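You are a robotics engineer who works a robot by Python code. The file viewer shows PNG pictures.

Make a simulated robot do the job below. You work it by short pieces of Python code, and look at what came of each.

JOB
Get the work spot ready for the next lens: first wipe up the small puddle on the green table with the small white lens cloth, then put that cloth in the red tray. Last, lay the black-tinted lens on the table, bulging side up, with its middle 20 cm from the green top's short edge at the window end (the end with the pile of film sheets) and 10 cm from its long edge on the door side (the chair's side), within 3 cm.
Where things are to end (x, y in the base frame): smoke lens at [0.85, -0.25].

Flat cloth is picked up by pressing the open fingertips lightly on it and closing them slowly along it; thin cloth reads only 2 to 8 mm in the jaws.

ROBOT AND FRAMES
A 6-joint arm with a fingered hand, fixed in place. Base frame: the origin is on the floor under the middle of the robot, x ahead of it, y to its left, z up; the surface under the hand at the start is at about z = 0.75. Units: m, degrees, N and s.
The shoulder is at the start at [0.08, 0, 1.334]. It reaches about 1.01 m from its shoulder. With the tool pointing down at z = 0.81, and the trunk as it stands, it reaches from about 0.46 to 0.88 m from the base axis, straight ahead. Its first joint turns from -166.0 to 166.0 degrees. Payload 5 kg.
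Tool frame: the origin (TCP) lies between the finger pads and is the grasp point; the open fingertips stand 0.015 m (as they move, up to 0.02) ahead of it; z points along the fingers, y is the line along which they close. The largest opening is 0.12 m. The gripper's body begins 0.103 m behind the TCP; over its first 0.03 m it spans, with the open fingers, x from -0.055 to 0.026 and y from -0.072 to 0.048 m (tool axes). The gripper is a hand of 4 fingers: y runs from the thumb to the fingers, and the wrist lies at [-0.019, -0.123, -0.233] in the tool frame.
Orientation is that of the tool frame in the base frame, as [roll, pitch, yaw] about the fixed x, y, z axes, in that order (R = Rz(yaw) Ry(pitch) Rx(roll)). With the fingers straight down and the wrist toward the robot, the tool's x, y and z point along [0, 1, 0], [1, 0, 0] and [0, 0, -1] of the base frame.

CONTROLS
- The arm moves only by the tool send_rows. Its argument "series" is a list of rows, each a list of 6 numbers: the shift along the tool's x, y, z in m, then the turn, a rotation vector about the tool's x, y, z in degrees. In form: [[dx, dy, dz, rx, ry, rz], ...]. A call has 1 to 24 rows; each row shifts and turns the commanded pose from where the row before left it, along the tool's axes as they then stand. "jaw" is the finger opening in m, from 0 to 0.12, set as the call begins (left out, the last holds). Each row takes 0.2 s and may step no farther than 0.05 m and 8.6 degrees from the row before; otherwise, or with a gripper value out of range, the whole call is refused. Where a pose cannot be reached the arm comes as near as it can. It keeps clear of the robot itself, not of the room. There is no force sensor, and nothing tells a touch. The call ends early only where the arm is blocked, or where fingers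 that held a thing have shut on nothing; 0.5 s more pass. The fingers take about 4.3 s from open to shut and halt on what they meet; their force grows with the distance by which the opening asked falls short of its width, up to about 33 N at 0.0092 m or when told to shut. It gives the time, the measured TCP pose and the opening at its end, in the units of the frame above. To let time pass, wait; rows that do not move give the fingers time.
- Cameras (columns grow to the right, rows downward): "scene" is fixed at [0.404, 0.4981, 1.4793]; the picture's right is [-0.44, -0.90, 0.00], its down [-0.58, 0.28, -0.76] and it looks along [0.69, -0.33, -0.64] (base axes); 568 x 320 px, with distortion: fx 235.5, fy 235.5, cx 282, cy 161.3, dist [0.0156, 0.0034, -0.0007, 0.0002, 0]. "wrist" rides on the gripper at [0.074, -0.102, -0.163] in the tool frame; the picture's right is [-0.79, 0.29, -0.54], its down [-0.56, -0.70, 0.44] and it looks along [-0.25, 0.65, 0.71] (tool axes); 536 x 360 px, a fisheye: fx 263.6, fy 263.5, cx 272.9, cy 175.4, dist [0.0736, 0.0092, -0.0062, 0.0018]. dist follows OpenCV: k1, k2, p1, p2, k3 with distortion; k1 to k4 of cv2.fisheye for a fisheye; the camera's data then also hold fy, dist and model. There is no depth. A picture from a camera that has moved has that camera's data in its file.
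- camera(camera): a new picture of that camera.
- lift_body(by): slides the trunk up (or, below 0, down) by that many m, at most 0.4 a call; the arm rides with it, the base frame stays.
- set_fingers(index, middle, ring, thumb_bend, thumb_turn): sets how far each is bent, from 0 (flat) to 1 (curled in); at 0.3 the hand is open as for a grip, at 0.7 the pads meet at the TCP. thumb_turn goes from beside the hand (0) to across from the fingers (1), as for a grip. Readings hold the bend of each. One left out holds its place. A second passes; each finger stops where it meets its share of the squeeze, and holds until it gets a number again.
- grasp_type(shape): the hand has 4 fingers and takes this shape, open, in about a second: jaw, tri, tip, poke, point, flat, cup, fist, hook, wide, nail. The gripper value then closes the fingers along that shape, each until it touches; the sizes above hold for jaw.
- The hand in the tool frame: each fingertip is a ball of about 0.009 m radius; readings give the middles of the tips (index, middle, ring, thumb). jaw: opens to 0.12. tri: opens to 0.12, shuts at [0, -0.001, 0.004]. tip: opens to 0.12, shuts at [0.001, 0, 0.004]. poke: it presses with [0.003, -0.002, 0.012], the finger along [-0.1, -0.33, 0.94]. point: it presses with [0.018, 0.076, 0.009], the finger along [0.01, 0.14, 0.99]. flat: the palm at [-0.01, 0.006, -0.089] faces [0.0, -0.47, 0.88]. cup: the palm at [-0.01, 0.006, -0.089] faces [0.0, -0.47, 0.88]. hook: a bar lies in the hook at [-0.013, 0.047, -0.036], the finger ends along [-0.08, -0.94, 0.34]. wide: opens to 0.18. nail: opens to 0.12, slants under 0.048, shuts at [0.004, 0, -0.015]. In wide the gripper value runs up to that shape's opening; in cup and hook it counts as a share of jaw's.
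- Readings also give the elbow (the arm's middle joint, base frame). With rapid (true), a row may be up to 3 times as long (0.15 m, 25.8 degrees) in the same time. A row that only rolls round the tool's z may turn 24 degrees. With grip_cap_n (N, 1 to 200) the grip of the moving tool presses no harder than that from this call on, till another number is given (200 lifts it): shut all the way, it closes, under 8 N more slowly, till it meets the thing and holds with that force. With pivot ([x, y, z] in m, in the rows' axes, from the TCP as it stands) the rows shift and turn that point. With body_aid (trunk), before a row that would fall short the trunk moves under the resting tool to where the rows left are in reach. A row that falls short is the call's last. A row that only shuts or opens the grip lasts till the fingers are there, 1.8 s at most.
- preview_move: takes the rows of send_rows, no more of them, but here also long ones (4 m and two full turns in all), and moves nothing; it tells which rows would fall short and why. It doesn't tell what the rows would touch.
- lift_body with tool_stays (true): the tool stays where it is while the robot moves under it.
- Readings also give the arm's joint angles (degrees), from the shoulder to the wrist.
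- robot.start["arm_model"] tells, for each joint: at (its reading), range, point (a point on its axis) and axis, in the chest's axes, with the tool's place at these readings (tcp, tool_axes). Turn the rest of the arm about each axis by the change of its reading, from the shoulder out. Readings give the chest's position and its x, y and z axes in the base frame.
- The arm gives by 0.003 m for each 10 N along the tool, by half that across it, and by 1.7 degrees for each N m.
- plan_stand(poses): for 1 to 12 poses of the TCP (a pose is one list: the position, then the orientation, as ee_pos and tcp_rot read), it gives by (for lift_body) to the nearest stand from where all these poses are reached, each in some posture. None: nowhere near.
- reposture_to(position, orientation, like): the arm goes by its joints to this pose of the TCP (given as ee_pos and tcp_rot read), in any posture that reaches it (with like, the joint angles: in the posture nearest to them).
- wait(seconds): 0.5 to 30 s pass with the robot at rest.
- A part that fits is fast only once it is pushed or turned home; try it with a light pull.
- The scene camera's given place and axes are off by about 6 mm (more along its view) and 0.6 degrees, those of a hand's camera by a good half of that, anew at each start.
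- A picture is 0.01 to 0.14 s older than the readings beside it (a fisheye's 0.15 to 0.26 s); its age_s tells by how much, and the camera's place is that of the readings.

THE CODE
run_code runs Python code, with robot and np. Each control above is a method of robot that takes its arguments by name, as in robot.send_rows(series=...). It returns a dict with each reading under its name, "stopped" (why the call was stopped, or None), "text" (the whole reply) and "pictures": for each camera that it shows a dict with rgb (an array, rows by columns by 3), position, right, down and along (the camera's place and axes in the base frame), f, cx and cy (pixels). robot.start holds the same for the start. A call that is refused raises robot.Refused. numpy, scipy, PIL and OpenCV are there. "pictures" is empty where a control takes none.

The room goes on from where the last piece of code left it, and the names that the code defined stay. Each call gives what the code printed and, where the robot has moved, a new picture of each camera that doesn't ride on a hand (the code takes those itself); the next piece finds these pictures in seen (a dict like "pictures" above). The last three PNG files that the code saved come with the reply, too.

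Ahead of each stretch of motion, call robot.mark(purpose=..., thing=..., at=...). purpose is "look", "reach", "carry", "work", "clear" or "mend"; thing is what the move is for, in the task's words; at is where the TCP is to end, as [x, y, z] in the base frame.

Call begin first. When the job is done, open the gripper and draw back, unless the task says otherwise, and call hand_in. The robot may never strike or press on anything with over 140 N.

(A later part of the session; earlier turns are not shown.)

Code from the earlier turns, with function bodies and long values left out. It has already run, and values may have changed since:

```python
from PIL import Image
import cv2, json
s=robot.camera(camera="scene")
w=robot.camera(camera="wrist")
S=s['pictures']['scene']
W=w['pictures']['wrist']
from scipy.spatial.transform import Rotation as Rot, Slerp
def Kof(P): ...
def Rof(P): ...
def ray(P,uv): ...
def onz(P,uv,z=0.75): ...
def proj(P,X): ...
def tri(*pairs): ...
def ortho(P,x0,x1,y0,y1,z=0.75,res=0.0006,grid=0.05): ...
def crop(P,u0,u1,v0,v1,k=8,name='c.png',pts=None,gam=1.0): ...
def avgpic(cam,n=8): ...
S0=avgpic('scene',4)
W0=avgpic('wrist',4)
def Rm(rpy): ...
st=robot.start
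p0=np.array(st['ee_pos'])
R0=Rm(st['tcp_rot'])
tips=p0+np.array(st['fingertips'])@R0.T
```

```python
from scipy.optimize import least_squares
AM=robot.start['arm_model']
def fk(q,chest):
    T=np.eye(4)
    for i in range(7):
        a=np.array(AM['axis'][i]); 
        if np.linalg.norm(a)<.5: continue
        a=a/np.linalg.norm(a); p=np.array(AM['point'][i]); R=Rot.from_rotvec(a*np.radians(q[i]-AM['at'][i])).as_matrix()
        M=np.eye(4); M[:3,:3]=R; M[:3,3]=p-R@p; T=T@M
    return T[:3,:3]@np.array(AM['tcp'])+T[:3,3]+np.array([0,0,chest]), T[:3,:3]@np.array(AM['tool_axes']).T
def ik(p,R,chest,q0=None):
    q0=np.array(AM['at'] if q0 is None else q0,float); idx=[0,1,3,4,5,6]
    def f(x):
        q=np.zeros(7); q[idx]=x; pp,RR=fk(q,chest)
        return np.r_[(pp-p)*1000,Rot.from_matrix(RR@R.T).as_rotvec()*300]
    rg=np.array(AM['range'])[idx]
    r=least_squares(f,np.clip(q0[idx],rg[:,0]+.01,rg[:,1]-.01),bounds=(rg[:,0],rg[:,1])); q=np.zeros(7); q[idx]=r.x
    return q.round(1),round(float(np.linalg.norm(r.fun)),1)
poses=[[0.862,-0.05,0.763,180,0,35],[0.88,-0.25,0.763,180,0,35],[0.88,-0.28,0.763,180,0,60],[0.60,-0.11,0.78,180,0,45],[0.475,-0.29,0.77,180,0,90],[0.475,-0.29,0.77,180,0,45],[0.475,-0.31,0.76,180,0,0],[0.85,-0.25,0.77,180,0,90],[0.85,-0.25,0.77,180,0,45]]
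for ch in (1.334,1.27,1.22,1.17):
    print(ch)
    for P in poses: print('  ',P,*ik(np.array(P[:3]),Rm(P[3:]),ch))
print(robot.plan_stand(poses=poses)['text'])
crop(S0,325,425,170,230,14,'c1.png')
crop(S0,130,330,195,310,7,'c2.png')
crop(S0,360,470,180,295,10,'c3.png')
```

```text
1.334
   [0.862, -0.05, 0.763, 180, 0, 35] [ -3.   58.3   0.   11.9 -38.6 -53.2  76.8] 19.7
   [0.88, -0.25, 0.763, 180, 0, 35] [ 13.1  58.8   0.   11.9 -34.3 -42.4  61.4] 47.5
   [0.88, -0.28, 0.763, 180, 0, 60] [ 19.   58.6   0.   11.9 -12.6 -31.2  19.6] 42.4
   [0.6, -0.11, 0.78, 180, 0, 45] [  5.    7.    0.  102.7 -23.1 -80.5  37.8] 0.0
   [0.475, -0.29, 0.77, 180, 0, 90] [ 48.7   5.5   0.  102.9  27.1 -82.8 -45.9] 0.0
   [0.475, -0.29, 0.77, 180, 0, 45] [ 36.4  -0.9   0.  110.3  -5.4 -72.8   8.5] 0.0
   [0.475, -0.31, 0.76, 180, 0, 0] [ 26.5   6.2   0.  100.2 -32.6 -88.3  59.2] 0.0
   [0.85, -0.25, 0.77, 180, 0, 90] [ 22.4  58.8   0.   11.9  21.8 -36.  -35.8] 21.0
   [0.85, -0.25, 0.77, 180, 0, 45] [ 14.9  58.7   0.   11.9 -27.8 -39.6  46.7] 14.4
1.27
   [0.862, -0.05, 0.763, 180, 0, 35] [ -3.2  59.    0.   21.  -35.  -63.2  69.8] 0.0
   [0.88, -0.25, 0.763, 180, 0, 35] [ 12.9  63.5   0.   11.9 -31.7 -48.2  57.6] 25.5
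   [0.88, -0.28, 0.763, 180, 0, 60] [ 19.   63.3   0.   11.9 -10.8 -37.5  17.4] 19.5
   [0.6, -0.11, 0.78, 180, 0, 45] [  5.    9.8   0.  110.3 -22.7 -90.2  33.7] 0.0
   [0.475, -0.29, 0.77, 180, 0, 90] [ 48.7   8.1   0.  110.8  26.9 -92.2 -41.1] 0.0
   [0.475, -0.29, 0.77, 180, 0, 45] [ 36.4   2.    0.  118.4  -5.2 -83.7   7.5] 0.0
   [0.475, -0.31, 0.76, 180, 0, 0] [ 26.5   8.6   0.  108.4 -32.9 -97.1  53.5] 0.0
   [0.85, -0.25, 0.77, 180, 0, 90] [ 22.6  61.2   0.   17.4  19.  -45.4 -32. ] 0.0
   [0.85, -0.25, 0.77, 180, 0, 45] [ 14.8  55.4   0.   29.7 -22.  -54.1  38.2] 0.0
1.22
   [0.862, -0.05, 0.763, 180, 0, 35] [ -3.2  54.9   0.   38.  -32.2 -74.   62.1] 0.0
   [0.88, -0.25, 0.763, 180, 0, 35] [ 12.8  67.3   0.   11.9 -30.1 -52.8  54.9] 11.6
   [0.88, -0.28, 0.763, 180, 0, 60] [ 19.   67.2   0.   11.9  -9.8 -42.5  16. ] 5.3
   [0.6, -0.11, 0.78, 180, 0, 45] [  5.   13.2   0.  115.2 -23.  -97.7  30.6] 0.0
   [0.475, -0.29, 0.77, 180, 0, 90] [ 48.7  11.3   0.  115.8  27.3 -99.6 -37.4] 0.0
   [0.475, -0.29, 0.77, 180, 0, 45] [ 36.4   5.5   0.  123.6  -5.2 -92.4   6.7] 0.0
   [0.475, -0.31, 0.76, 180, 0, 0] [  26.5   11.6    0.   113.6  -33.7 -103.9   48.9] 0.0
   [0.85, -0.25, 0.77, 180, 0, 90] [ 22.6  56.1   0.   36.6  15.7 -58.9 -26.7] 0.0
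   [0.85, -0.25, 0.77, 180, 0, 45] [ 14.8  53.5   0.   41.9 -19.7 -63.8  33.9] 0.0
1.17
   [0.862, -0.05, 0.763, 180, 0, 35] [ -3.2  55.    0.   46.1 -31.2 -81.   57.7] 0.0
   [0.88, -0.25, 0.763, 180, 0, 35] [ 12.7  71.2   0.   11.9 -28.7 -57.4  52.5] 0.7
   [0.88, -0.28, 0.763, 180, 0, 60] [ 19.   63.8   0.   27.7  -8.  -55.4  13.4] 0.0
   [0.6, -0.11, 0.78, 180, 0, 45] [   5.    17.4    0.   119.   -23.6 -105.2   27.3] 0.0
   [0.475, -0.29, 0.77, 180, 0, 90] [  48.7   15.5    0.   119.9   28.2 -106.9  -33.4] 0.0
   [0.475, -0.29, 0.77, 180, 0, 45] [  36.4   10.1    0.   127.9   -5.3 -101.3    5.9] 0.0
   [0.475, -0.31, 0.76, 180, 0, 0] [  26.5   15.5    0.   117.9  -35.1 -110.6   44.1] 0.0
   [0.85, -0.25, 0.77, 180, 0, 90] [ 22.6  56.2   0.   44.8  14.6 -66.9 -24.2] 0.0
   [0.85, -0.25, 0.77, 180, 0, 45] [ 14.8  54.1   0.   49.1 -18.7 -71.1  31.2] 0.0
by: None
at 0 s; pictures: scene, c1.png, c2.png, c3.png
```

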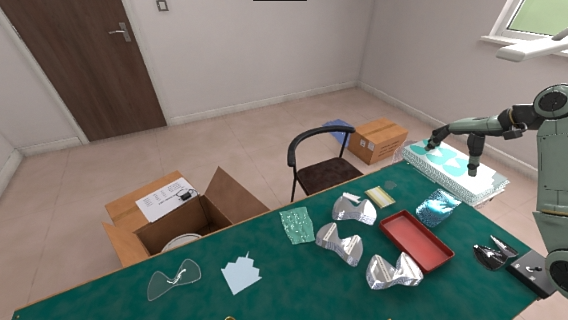

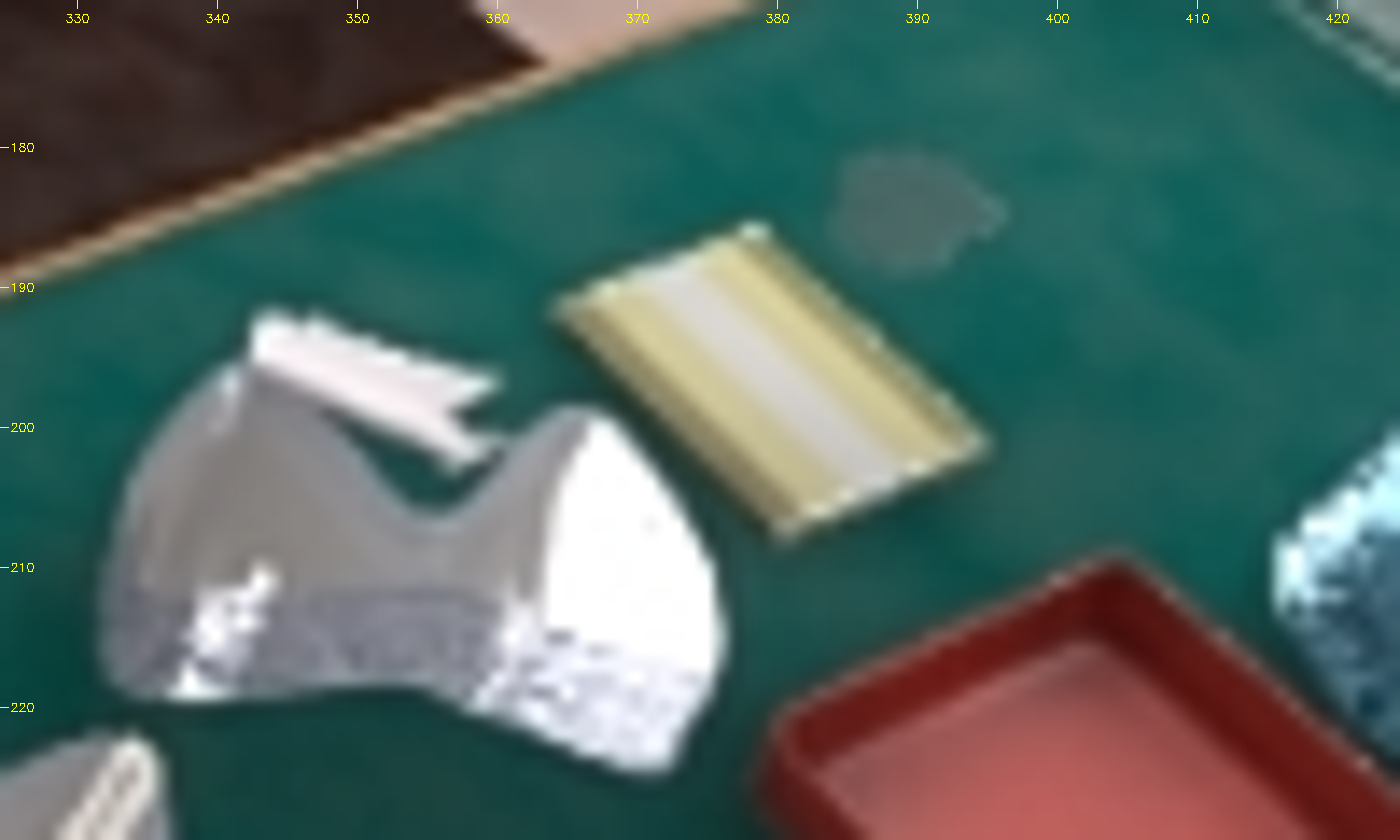

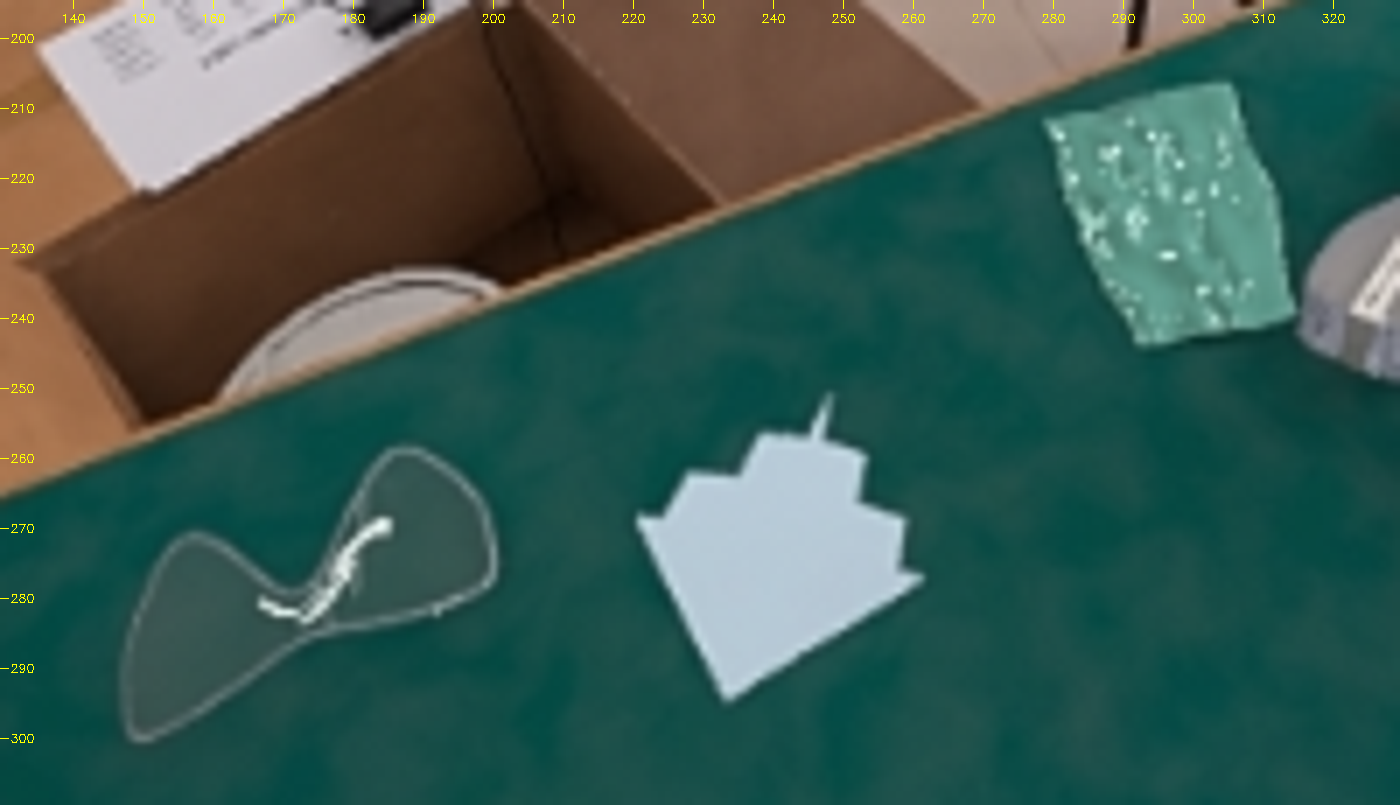

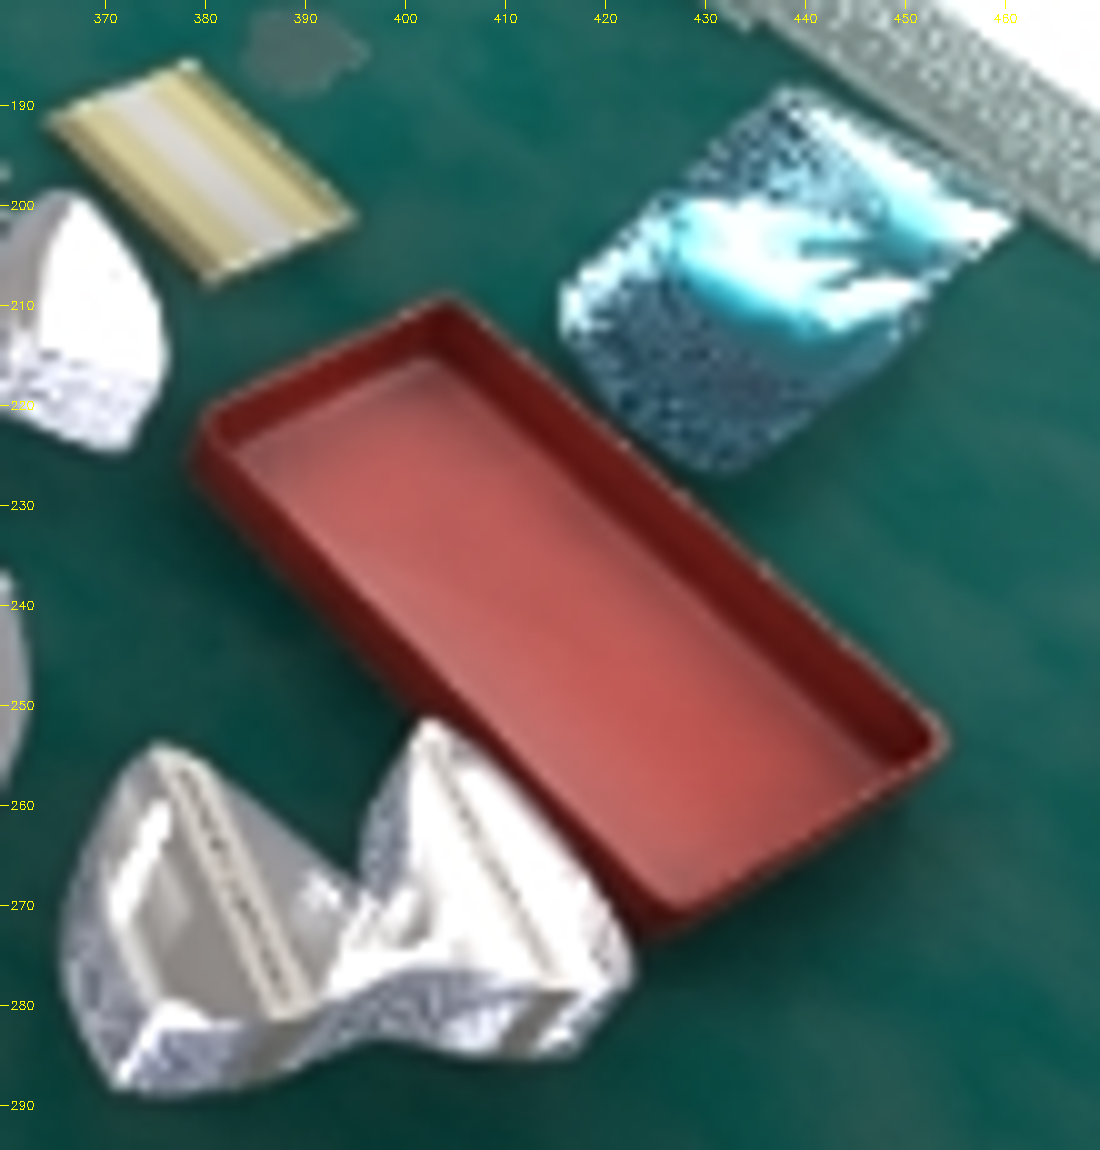

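```python
from scipy.interpolate import CubicSpline, PchipInterpolator
cmd={'p':p0.copy(),'R':R0.copy()}
last=None
def show(r):
    global last
    last=r
    print({k:r.get(k) for k in ('stopped','time_s','ee_pos','tcp_rot','gripper_width','bend','joint angles','elbow','chest position')}); print('tips',r.get('fingertips'))
    print('cmd',cmd['p'],Rot.from_matrix(cmd['R']).as_euler('xyz',degrees=True))
def rows_from(poses):
    p,R=cmd['p'].copy(),cmd['R'].copy(); rows=[]
    for q,Q in poses:
        rows.append(list(map(float,np.r_[R.T@(q-p),np.degrees(Rot.from_matrix(R.T@Q).as_rotvec())]))); p,R=q,Q
    return rows
def path(wps,n,ease=True):
    # wps: list of (pos,R); smooth curve from the commanded pose, eased at both ends
    Ps=np.array([cmd['p']]+[np.array(w[0],float) for w in wps]); Rs=[cmd['R']]+[w[1] for w in wps]
    d=[0]
    for i in range(1,len(Ps)): d.append(d[-1]+max(np.linalg.norm(Ps[i]-Ps[i-1]),0.25*np.linalg.norm(Rot.from_matrix(Rs[i-1].T@Rs[i]).as_rotvec()),1e-5))
    d=np.array(d)/d[-1]; f=PchipInterpolator(d,Ps); sl=Slerp(d,Rot.from_matrix(np.array(Rs)))
    t=np.arange(1,n+1)/n
    if ease: t=0.35*t+0.65*(3*t**2-2*t**3)
    t=np.clip(t,0,1)
    return [(f(u),sl(u).as_matrix()) for u in t]
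def run(poses,**kw):
    rows=rows_from(poses); r=robot.send_rows(series=rows,**kw)
    if r['stopped'] is None: cmd['p'],cmd['R']=poses[-1][0].copy(),poses[-1][1].copy()
    else:
        print('STOPPED',r['text']); cmd['p'],cmd['R']=np.array(r['ee_pos']),Rm(r['tcp_rot'])
    show(r); return r
def Ry(yaw): return Rm([180,0,yaw])
robot.mark(purpose="reach",thing="small white lens cloth",at=[0.862,-0.05,0.84])
r=robot.lift_body(by=-0.13); cmd['p'][2]-=0.13; show(r)
pp=path([([0.80,-0.10,0.89],Ry(52)),([0.862,-0.05,0.84],Ry(35))],12)
print(robot.preview_move(series=rows_from(pp))['text'])
```

```text
{'stopped': None, 'time_s': 2.2, 'ee_pos': [0.6828, -0.2146, 0.9039], 'tcp_rot': [180.0, 0.1, 90.0], 'gripper_width': 0.1194, 'bend': [0.3, 0.3, 0.3, 0.3, 0.97], 'joint angles': [26.0, 37.8, 0.0, 101.1, 15.8, -104.2, -17.3], 'elbow': [0.3331, -0.1214, 0.9049], 'chest position': [-0.0007, 0.002, 1.2041]}
tips [[0.0081, 0.0687, 0.0044], [-0.0139, 0.0689, 0.0046], [-0.0367, 0.0692, 0.0002], [-0.0003, -0.0699, 0.0029]]
cmd [ 0.6821 -0.2133  0.9035] [180.    0.1  90. ]
every row is in reach
fingertips at the last pose, as now bent (base frame): [[0.908, -0.101, 0.836], [0.89, -0.115, 0.835], [0.872, -0.127, 0.84], [0.822, 0.007, 0.838]]
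at 2 s; pictures: scene
```

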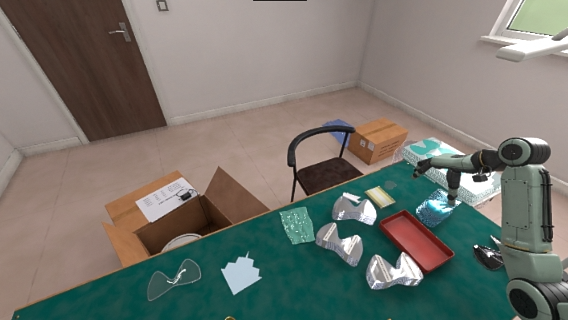

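```python
def snap(n=3):
    S=avgpic('scene',n); W=avgpic('wrist',n)
    for P in (S,W):
        P['tcp']=np.array(last['ee_pos']); P['R']=Rm(last['tcp_rot']); P['tips']=P['tcp']+np.array(last['fingertips'])@P['R'].T
    return S,W
S1,W1=snap()
crop(W1,0,536,0,360,3,'w.png')
crop(W1,80,250,70,190,8,'c1.png')
crop(S1,400,480,150,215,14,'c2.png',pts=proj(S1,S1['tips']),gam=0.7)
print(proj(S1,S1['tips']))
```

```text
[[416.9509 173.4018]
 [421.271  171.5854]
 [426.1536 168.7793]
 [455.7649 199.1962]]
at 2 s; pictures: w.png, c1.png, c2.png
```

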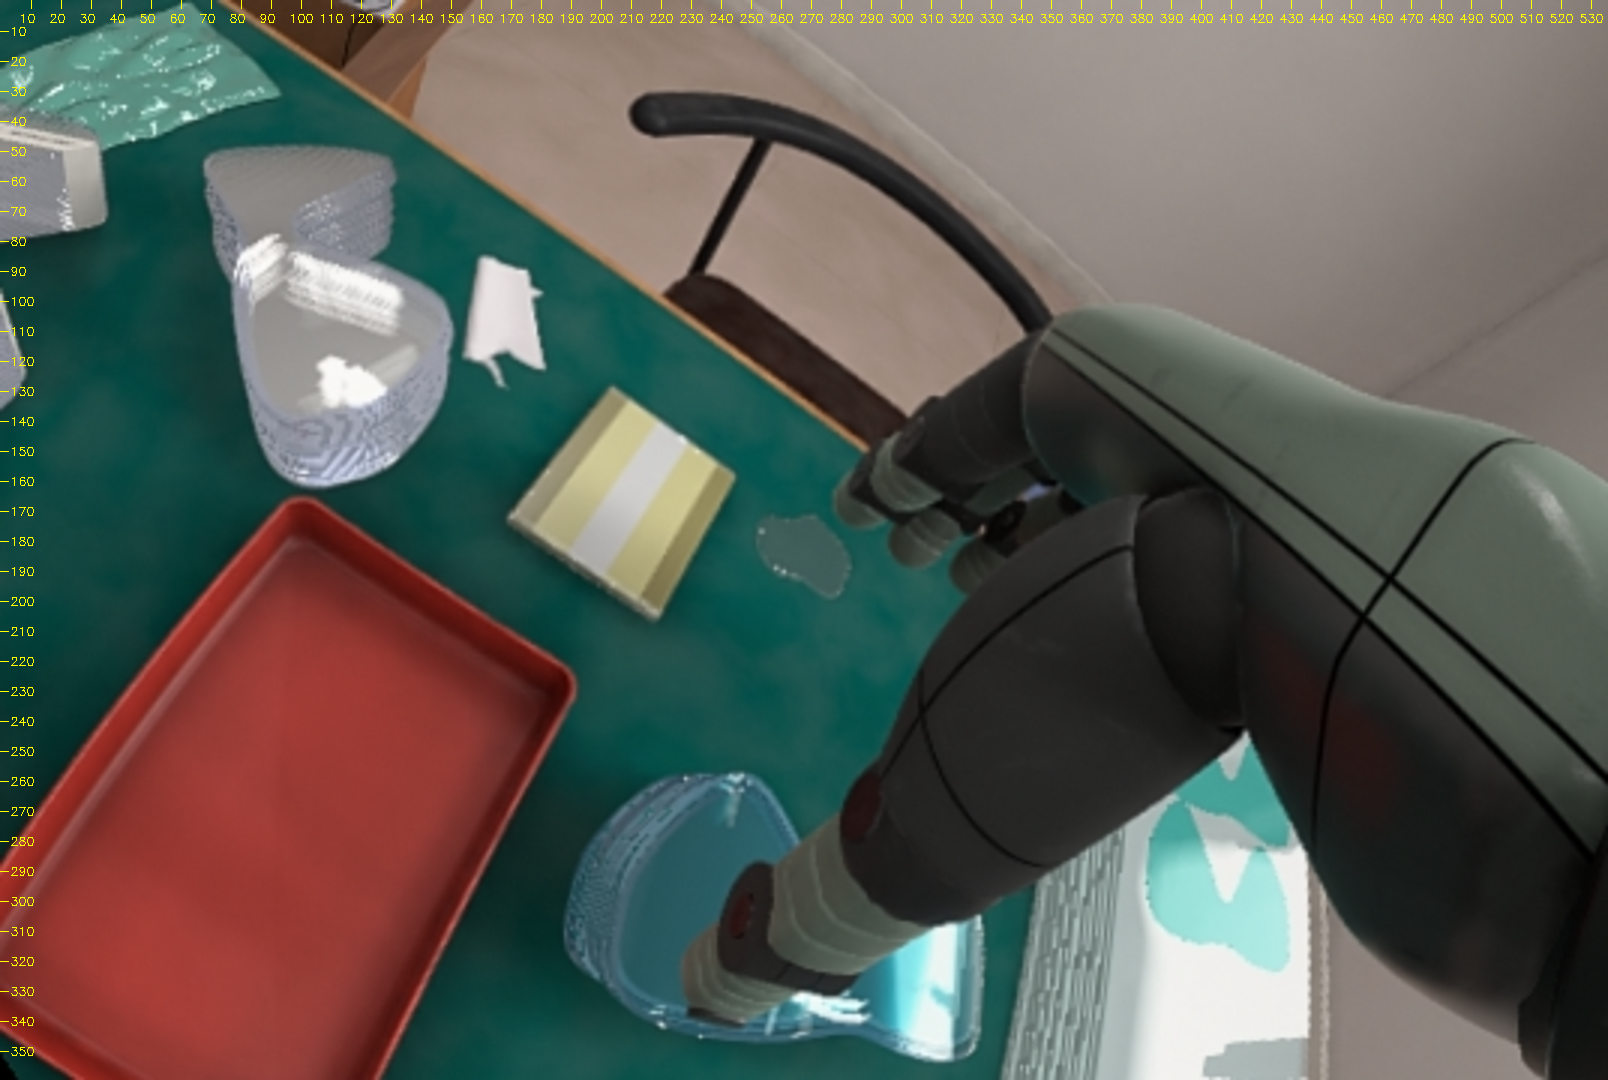

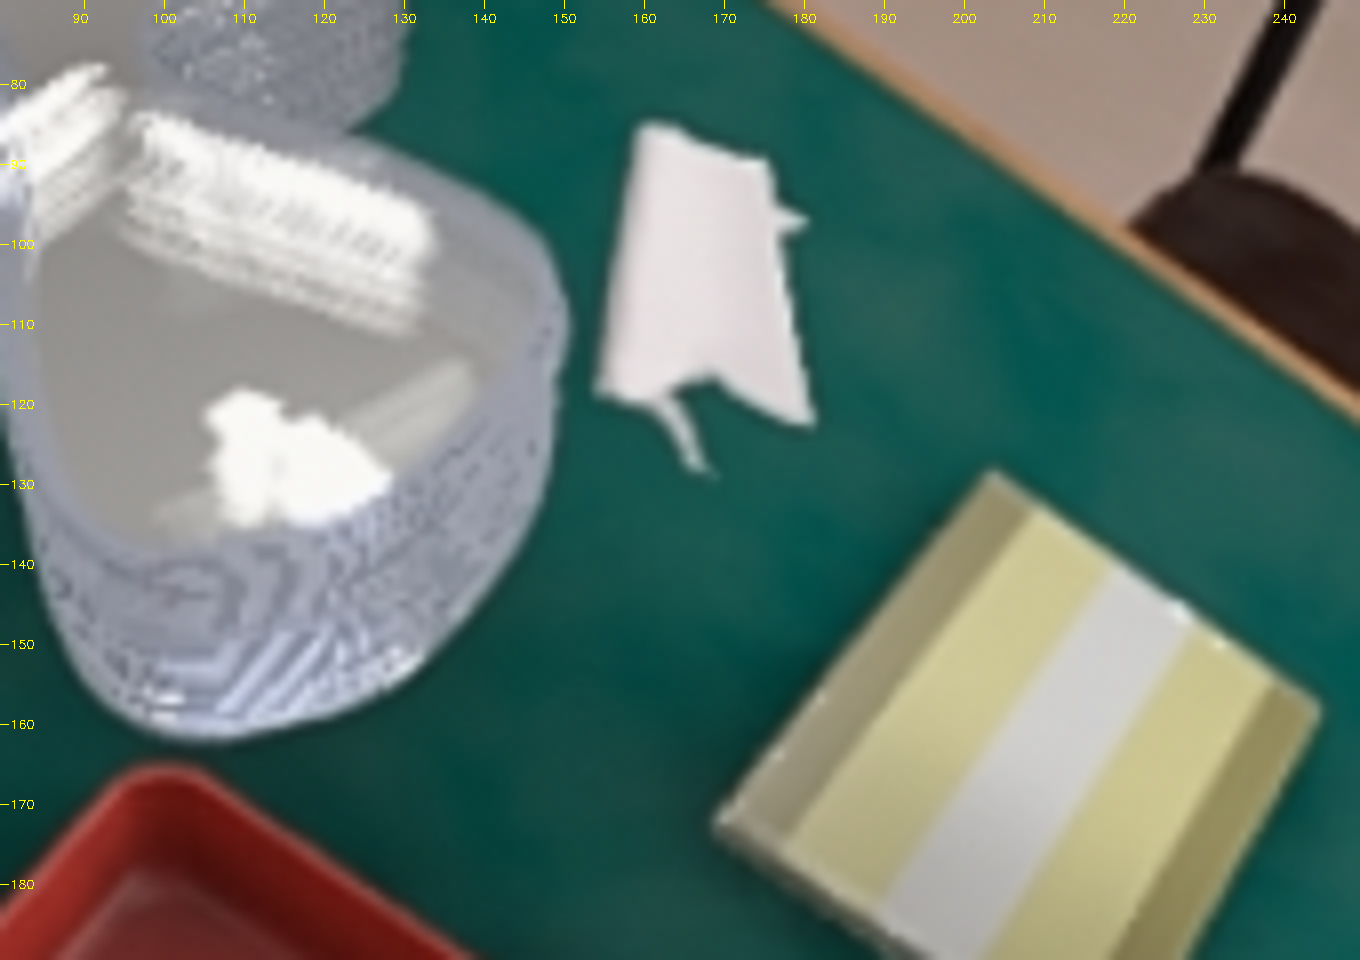

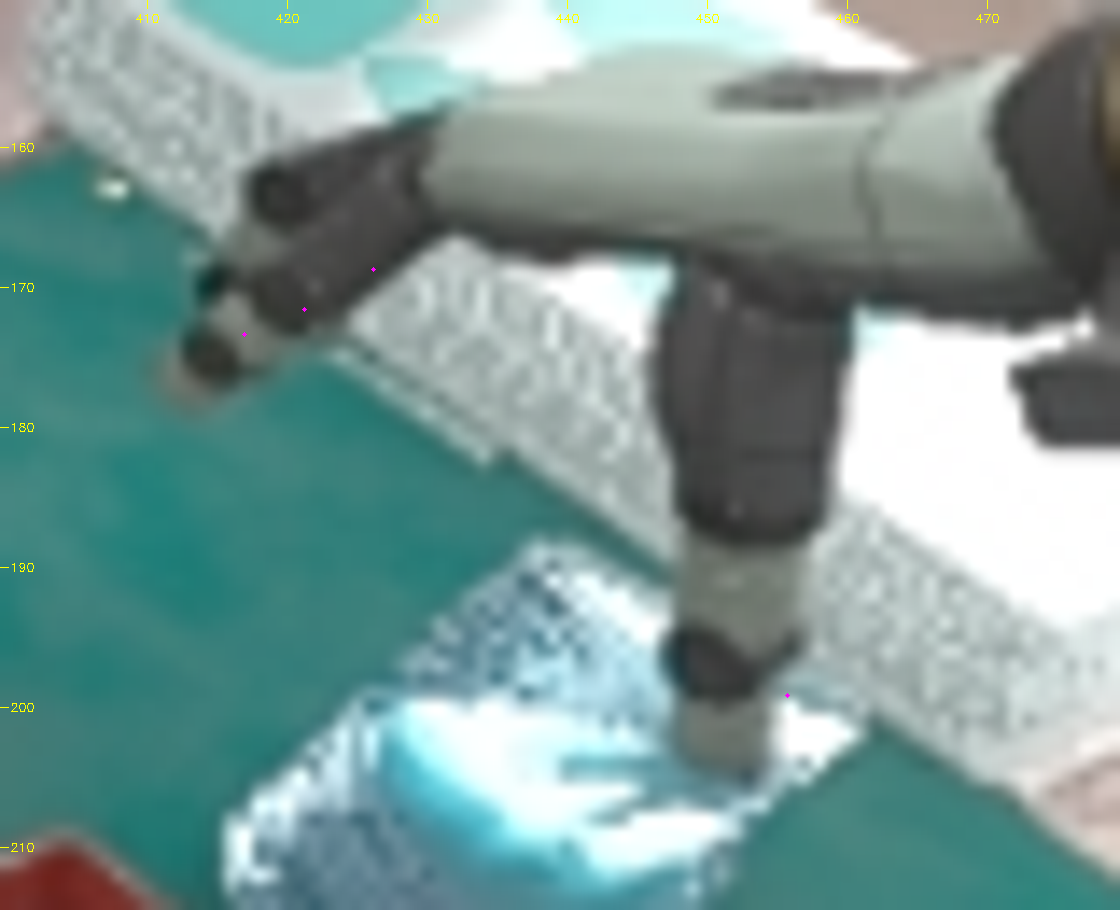

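```python
for P in (S0,W0): P['tcp']=p0; P['R']=R0; P['tips']=tips
obs={
 'y1':[(S0,(364,191.7)),(W0,(180.9,167.8)),(W1,(203.6,128.3))],
 'y2':[(S0,(378.6,185.7)),(W0,(214.5,191.2)),(W1,(244.6,158.2))],
 'y3':[(S0,(395,201)),(W0,(191.2,232)),(W1,(218.5,205.5))],
 'y4':[(S0,(380.4,207.8)),(W0,(152.5,206.3)),(W1,(168.7,172.2))],
 'c1':[(S0,(360.3,196.8)),(W0,(163.3,164.3)),(W1,(181.3,122.5))],
 'c2':[(S0,(356.5,199.2)),(W0,(152.3,159)),(W1,(168.3,116.2))],
 'c3':[(S0,(357,203.3)),(W0,(140.4,162.6)),(W1,(153.9,118.6))],
 'c4':[(S0,(344,191.5)),(W0,(158.1,133.7)),(W1,(175.4,89.4))],
 'c5':[(S0,(347.2,191.8)),(W0,(162.5,140.8)),(W1,(180.3,97))],
 'c6':[(W0,(144.7,131.5)),(W1,(159.4,84.8))],
 'pud':[(S0,(389.5,184.6)),(W0,(233.8,211.3)),(W1,(267.6,184.0))],
 't1':[(S0,(404.3,208.8)),(W0,(168,251.5)),(W1,(191.2,227))],
 't2':[(S0,(379.6,221.3)),(W0,(100,206.5)),(W1,(99.8,165.3))],
}
known=[(S0,S0['tips'][0],(427,147.7),1.),(S0,S0['tips'][3],(472,172.5),1.5),(S1,S1['tips'][0],(413,176.5),1.),(S1,S1['tips'][3],(451.2,202),1.5),
       (W0,W0['tips'][0],(286,166.5),2.),(W0,W0['tips'][1],(304.5,179.5),2.),(W0,W0['tips'][2],(324.5,190),2.)]
cal=np.zeros(12)
def fix(P,c=None):
    c=cal if c is None else c; Q=dict(P); R=Rof(P); k=c[6:] if P['model']=='fisheye' else c[:6]
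    R2=R@Rot.from_rotvec(k[3:]).as_matrix(); Q['position']=P['position']+R@k[:3]; Q['right'],Q['down'],Q['along']=R2.T; return Q
zpri={'pud':(0.7505,0.004)}
def bundle():
    global cal
    names=list(obs); X0=np.array([tri(*obs[n])[0] for n in names])
    sig=np.r_[.005,.005,.01,[np.radians(.6)]*3,.003,.003,.005,[np.radians(.35)]*3]
    def f(x):
        c=x[:12]; X=x[12:].reshape(-1,3); r=list(c/sig)
        for n,Xi in zip(names,X):
            for P,uv in obs[n]: r+=list((proj(fix(P,c),Xi)[0]-uv)/0.5)
            if n in zpri: r.append((Xi[2]-zpri[n][0])/zpri[n][1])
        for P,Xi,uv,s in known: r+=list((proj(fix(P,c),Xi)[0]-uv)/s)
        return np.array(r)
    o=least_squares(f,np.r_[cal,X0.ravel()],loss='soft_l1'); cal=o.x[:12]
    print('cal',cal[:3],np.degrees(cal[3:6]),cal[6:9],np.degrees(cal[9:]),'rms',np.sqrt(np.mean(o.fun**2)))
    out={}
    for n,Xi in zip(names,o.x[12:].reshape(-1,3)):
        out[n]=Xi; print(n,Xi,[np.round(np.linalg.norm(proj(fix(P),Xi)[0]-uv),1).item() for P,uv in obs[n]])
    return out
X=bundle()
Image.fromarray(np.hstack([ortho(fix(P),0.70,0.97,-0.12,0.13,res=0.0005) for P in (S0,W0,W1)])).save('o.png')
Image.fromarray(np.hstack([ortho(fix(P),0.70,0.97,-0.12,0.13,z=0.80,res=0.0005) for P in (S0,W0,W1)])).save('o2.png')
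Image.fromarray(ortho(fix(S0),0.30,1.0,-0.55,0.1,res=0.0007)).save('o3.png')
```

```text
cal [ 0.0001 -0.0047 -0.0193] [ 0.1575  0.1246 -0.2183] [ 0.0035 -0.0011  0.0051] [-0.0164 -1.4296  0.4409] rms 0.6707481848366206
y1 [ 0.8569 -0.1091  0.7572] [0.4, 0.1, 0.0]
y2 [ 0.8547 -0.1877  0.7573] [0.2, 0.2, 0.2]
y3 [ 0.7601 -0.1881  0.7546] [0.5, 0.1, 0.1]
y4 [ 0.7602 -0.1082  0.7564] [0.2, 0.5, 0.3]
c1 [ 0.8421 -0.0775  0.7558] [0.5, 0.6, 0.3]
c2 [ 0.8392 -0.0555  0.7543] [0.4, 0.2, 0.1]
c3 [ 0.8194 -0.0426  0.7548] [0.1, 0.3, 0.2]
c4 [ 0.8923 -0.0321  0.7565] [0.2, 0.3, 0.3]
c5 [ 0.8874 -0.0467  0.753 ] [0.1, 0.3, 0.2]
c6 [ 0.8773 -0.0095  0.7592] [0.1, 0.1]
pud [ 0.8435 -0.2411  0.7507] [0.3, 0.4, 0.3]
t1 [ 0.7027 -0.1687  0.7786] [1.1, 0.6, 0.1]
t2 [ 0.7028 -0.0426  0.7799] [0.1, 0.3, 0.2]
at 2 s; pictures: o.png, o2.png, o3.png
```

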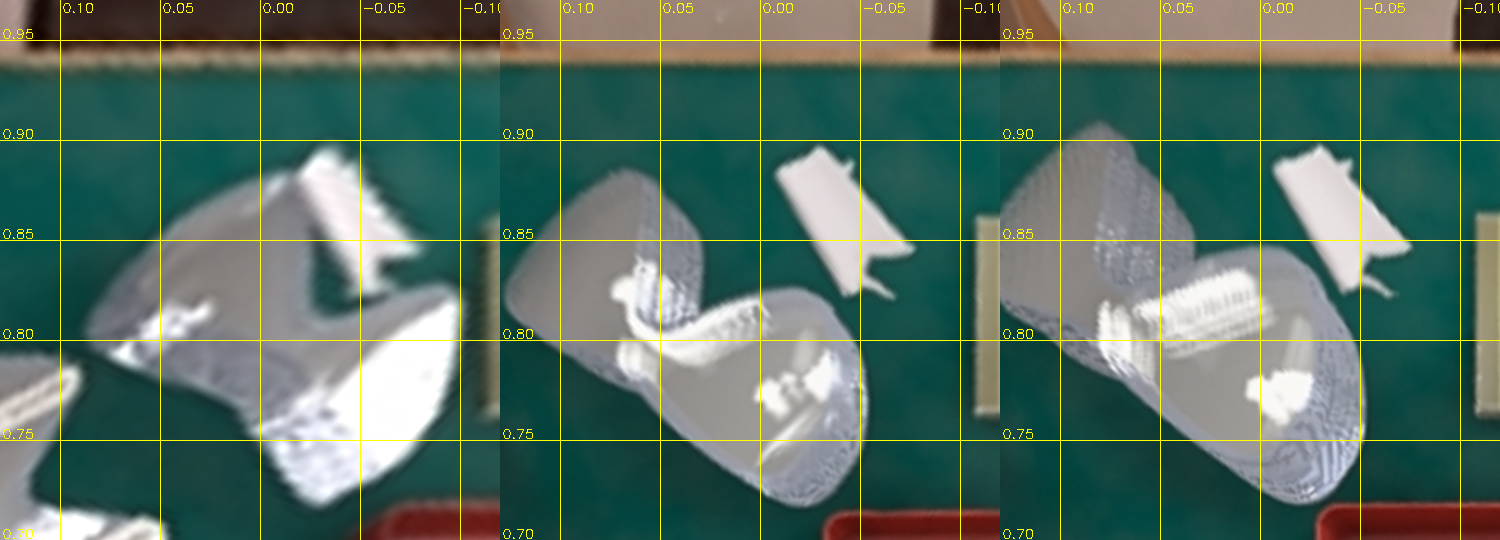

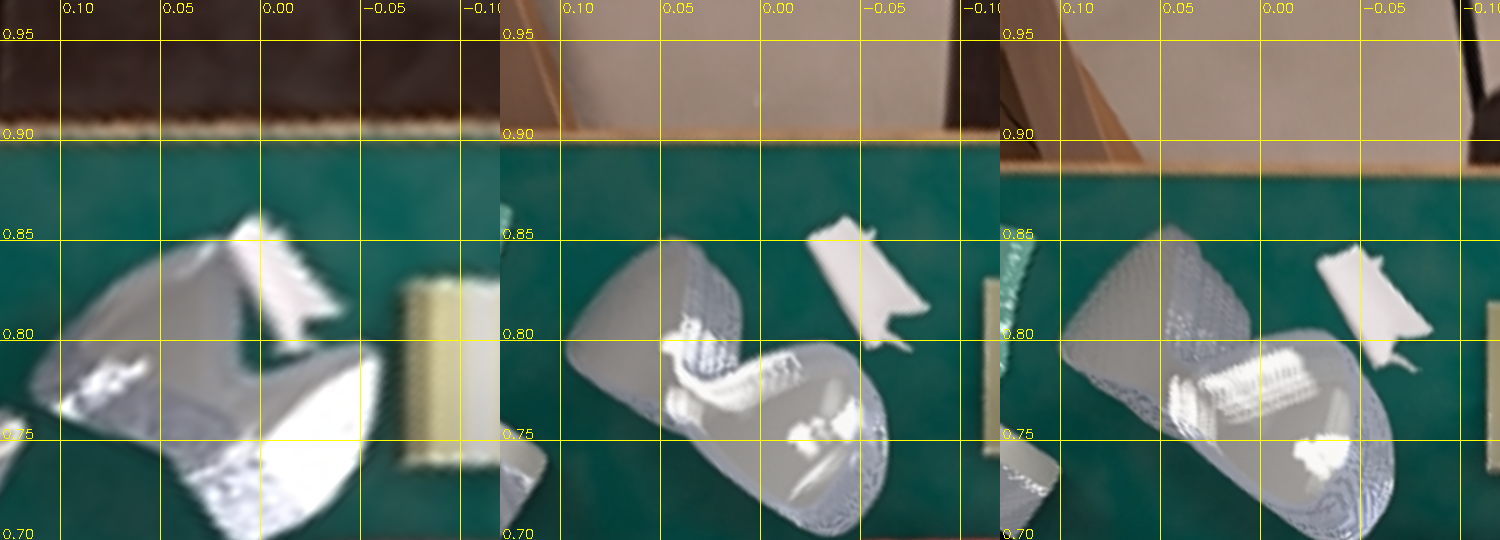

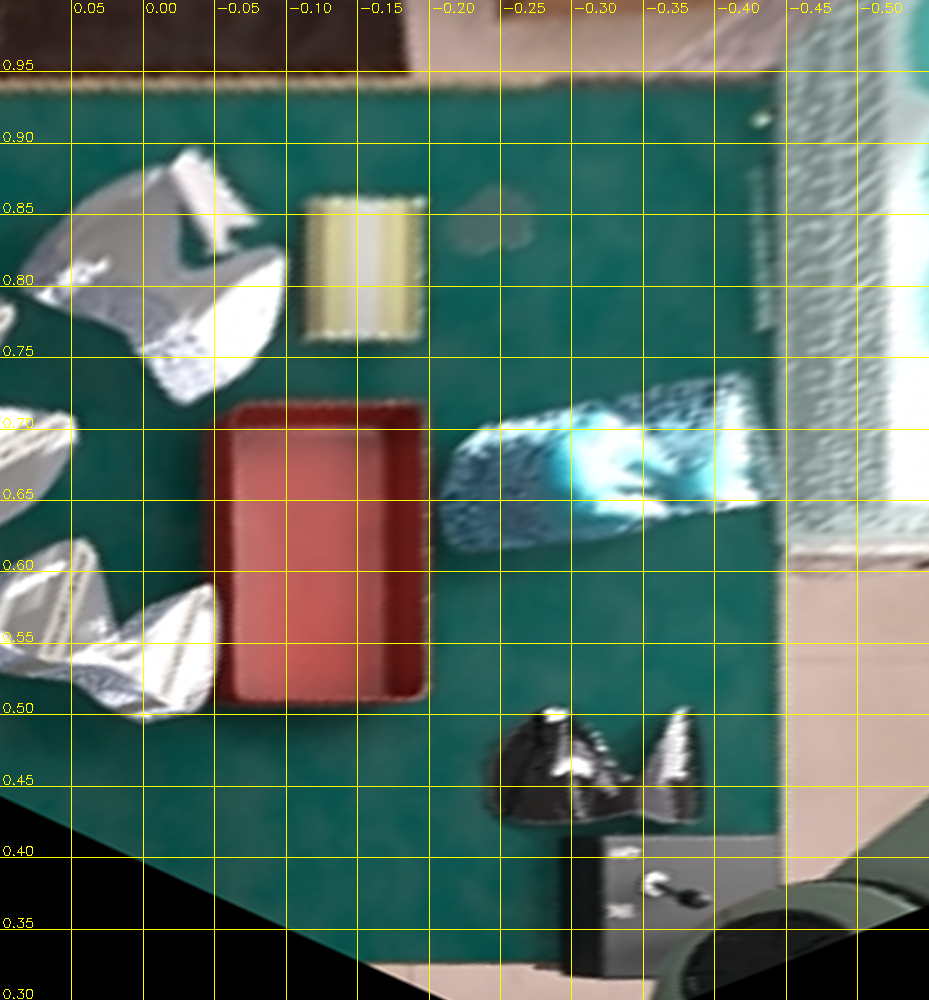

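```python
robot.mark(purpose="reach",thing="small white lens cloth",at=[0.860,-0.043,0.83])
pp=path([([0.80,-0.10,0.888],Ry(50)),([0.860,-0.043,0.83],Ry(36))],12)
run(pp,jaw=0.055)
S2,W2=snap()
crop(W2,0,536,0,360,3,'w.png',pts=proj(W2,W2['tips']))
crop(W2,150,330,190,330,8,'c1.png',pts=proj(W2,W2['tips']))
crop(S2,330,410,150,215,14,'c2.png',pts=proj(fix(S2),S2['tips']),gam=0.7)
```

```text
{'stopped': None, 'time_s': 5.0, 'ee_pos': [0.8576, -0.0428, 0.8287], 'tcp_rot': [-179.9, -0.1, 35.8], 'gripper_width': 0.0542, 'bend': [0.52, 0.52, 0.52, 0.51, 1.0], 'joint angles': [-3.7, 54.8, 0.0, 52.0, -30.8, -85.7, 54.4], 'elbow': [0.434, 0.0242, 0.9997], 'chest position': [-0.0004, 0.002, 1.2041]}
tips [[0.0083, 0.0357, 0.0055], [-0.0142, 0.0373, 0.0054], [-0.0358, 0.0371, 0.0], [0.0001, -0.0367, 0.0027]]
cmd [ 0.86  -0.043  0.83 ] [180.   0.  36.]
at 5 s; pictures: scene, w.png, c1.png, c2.png
```

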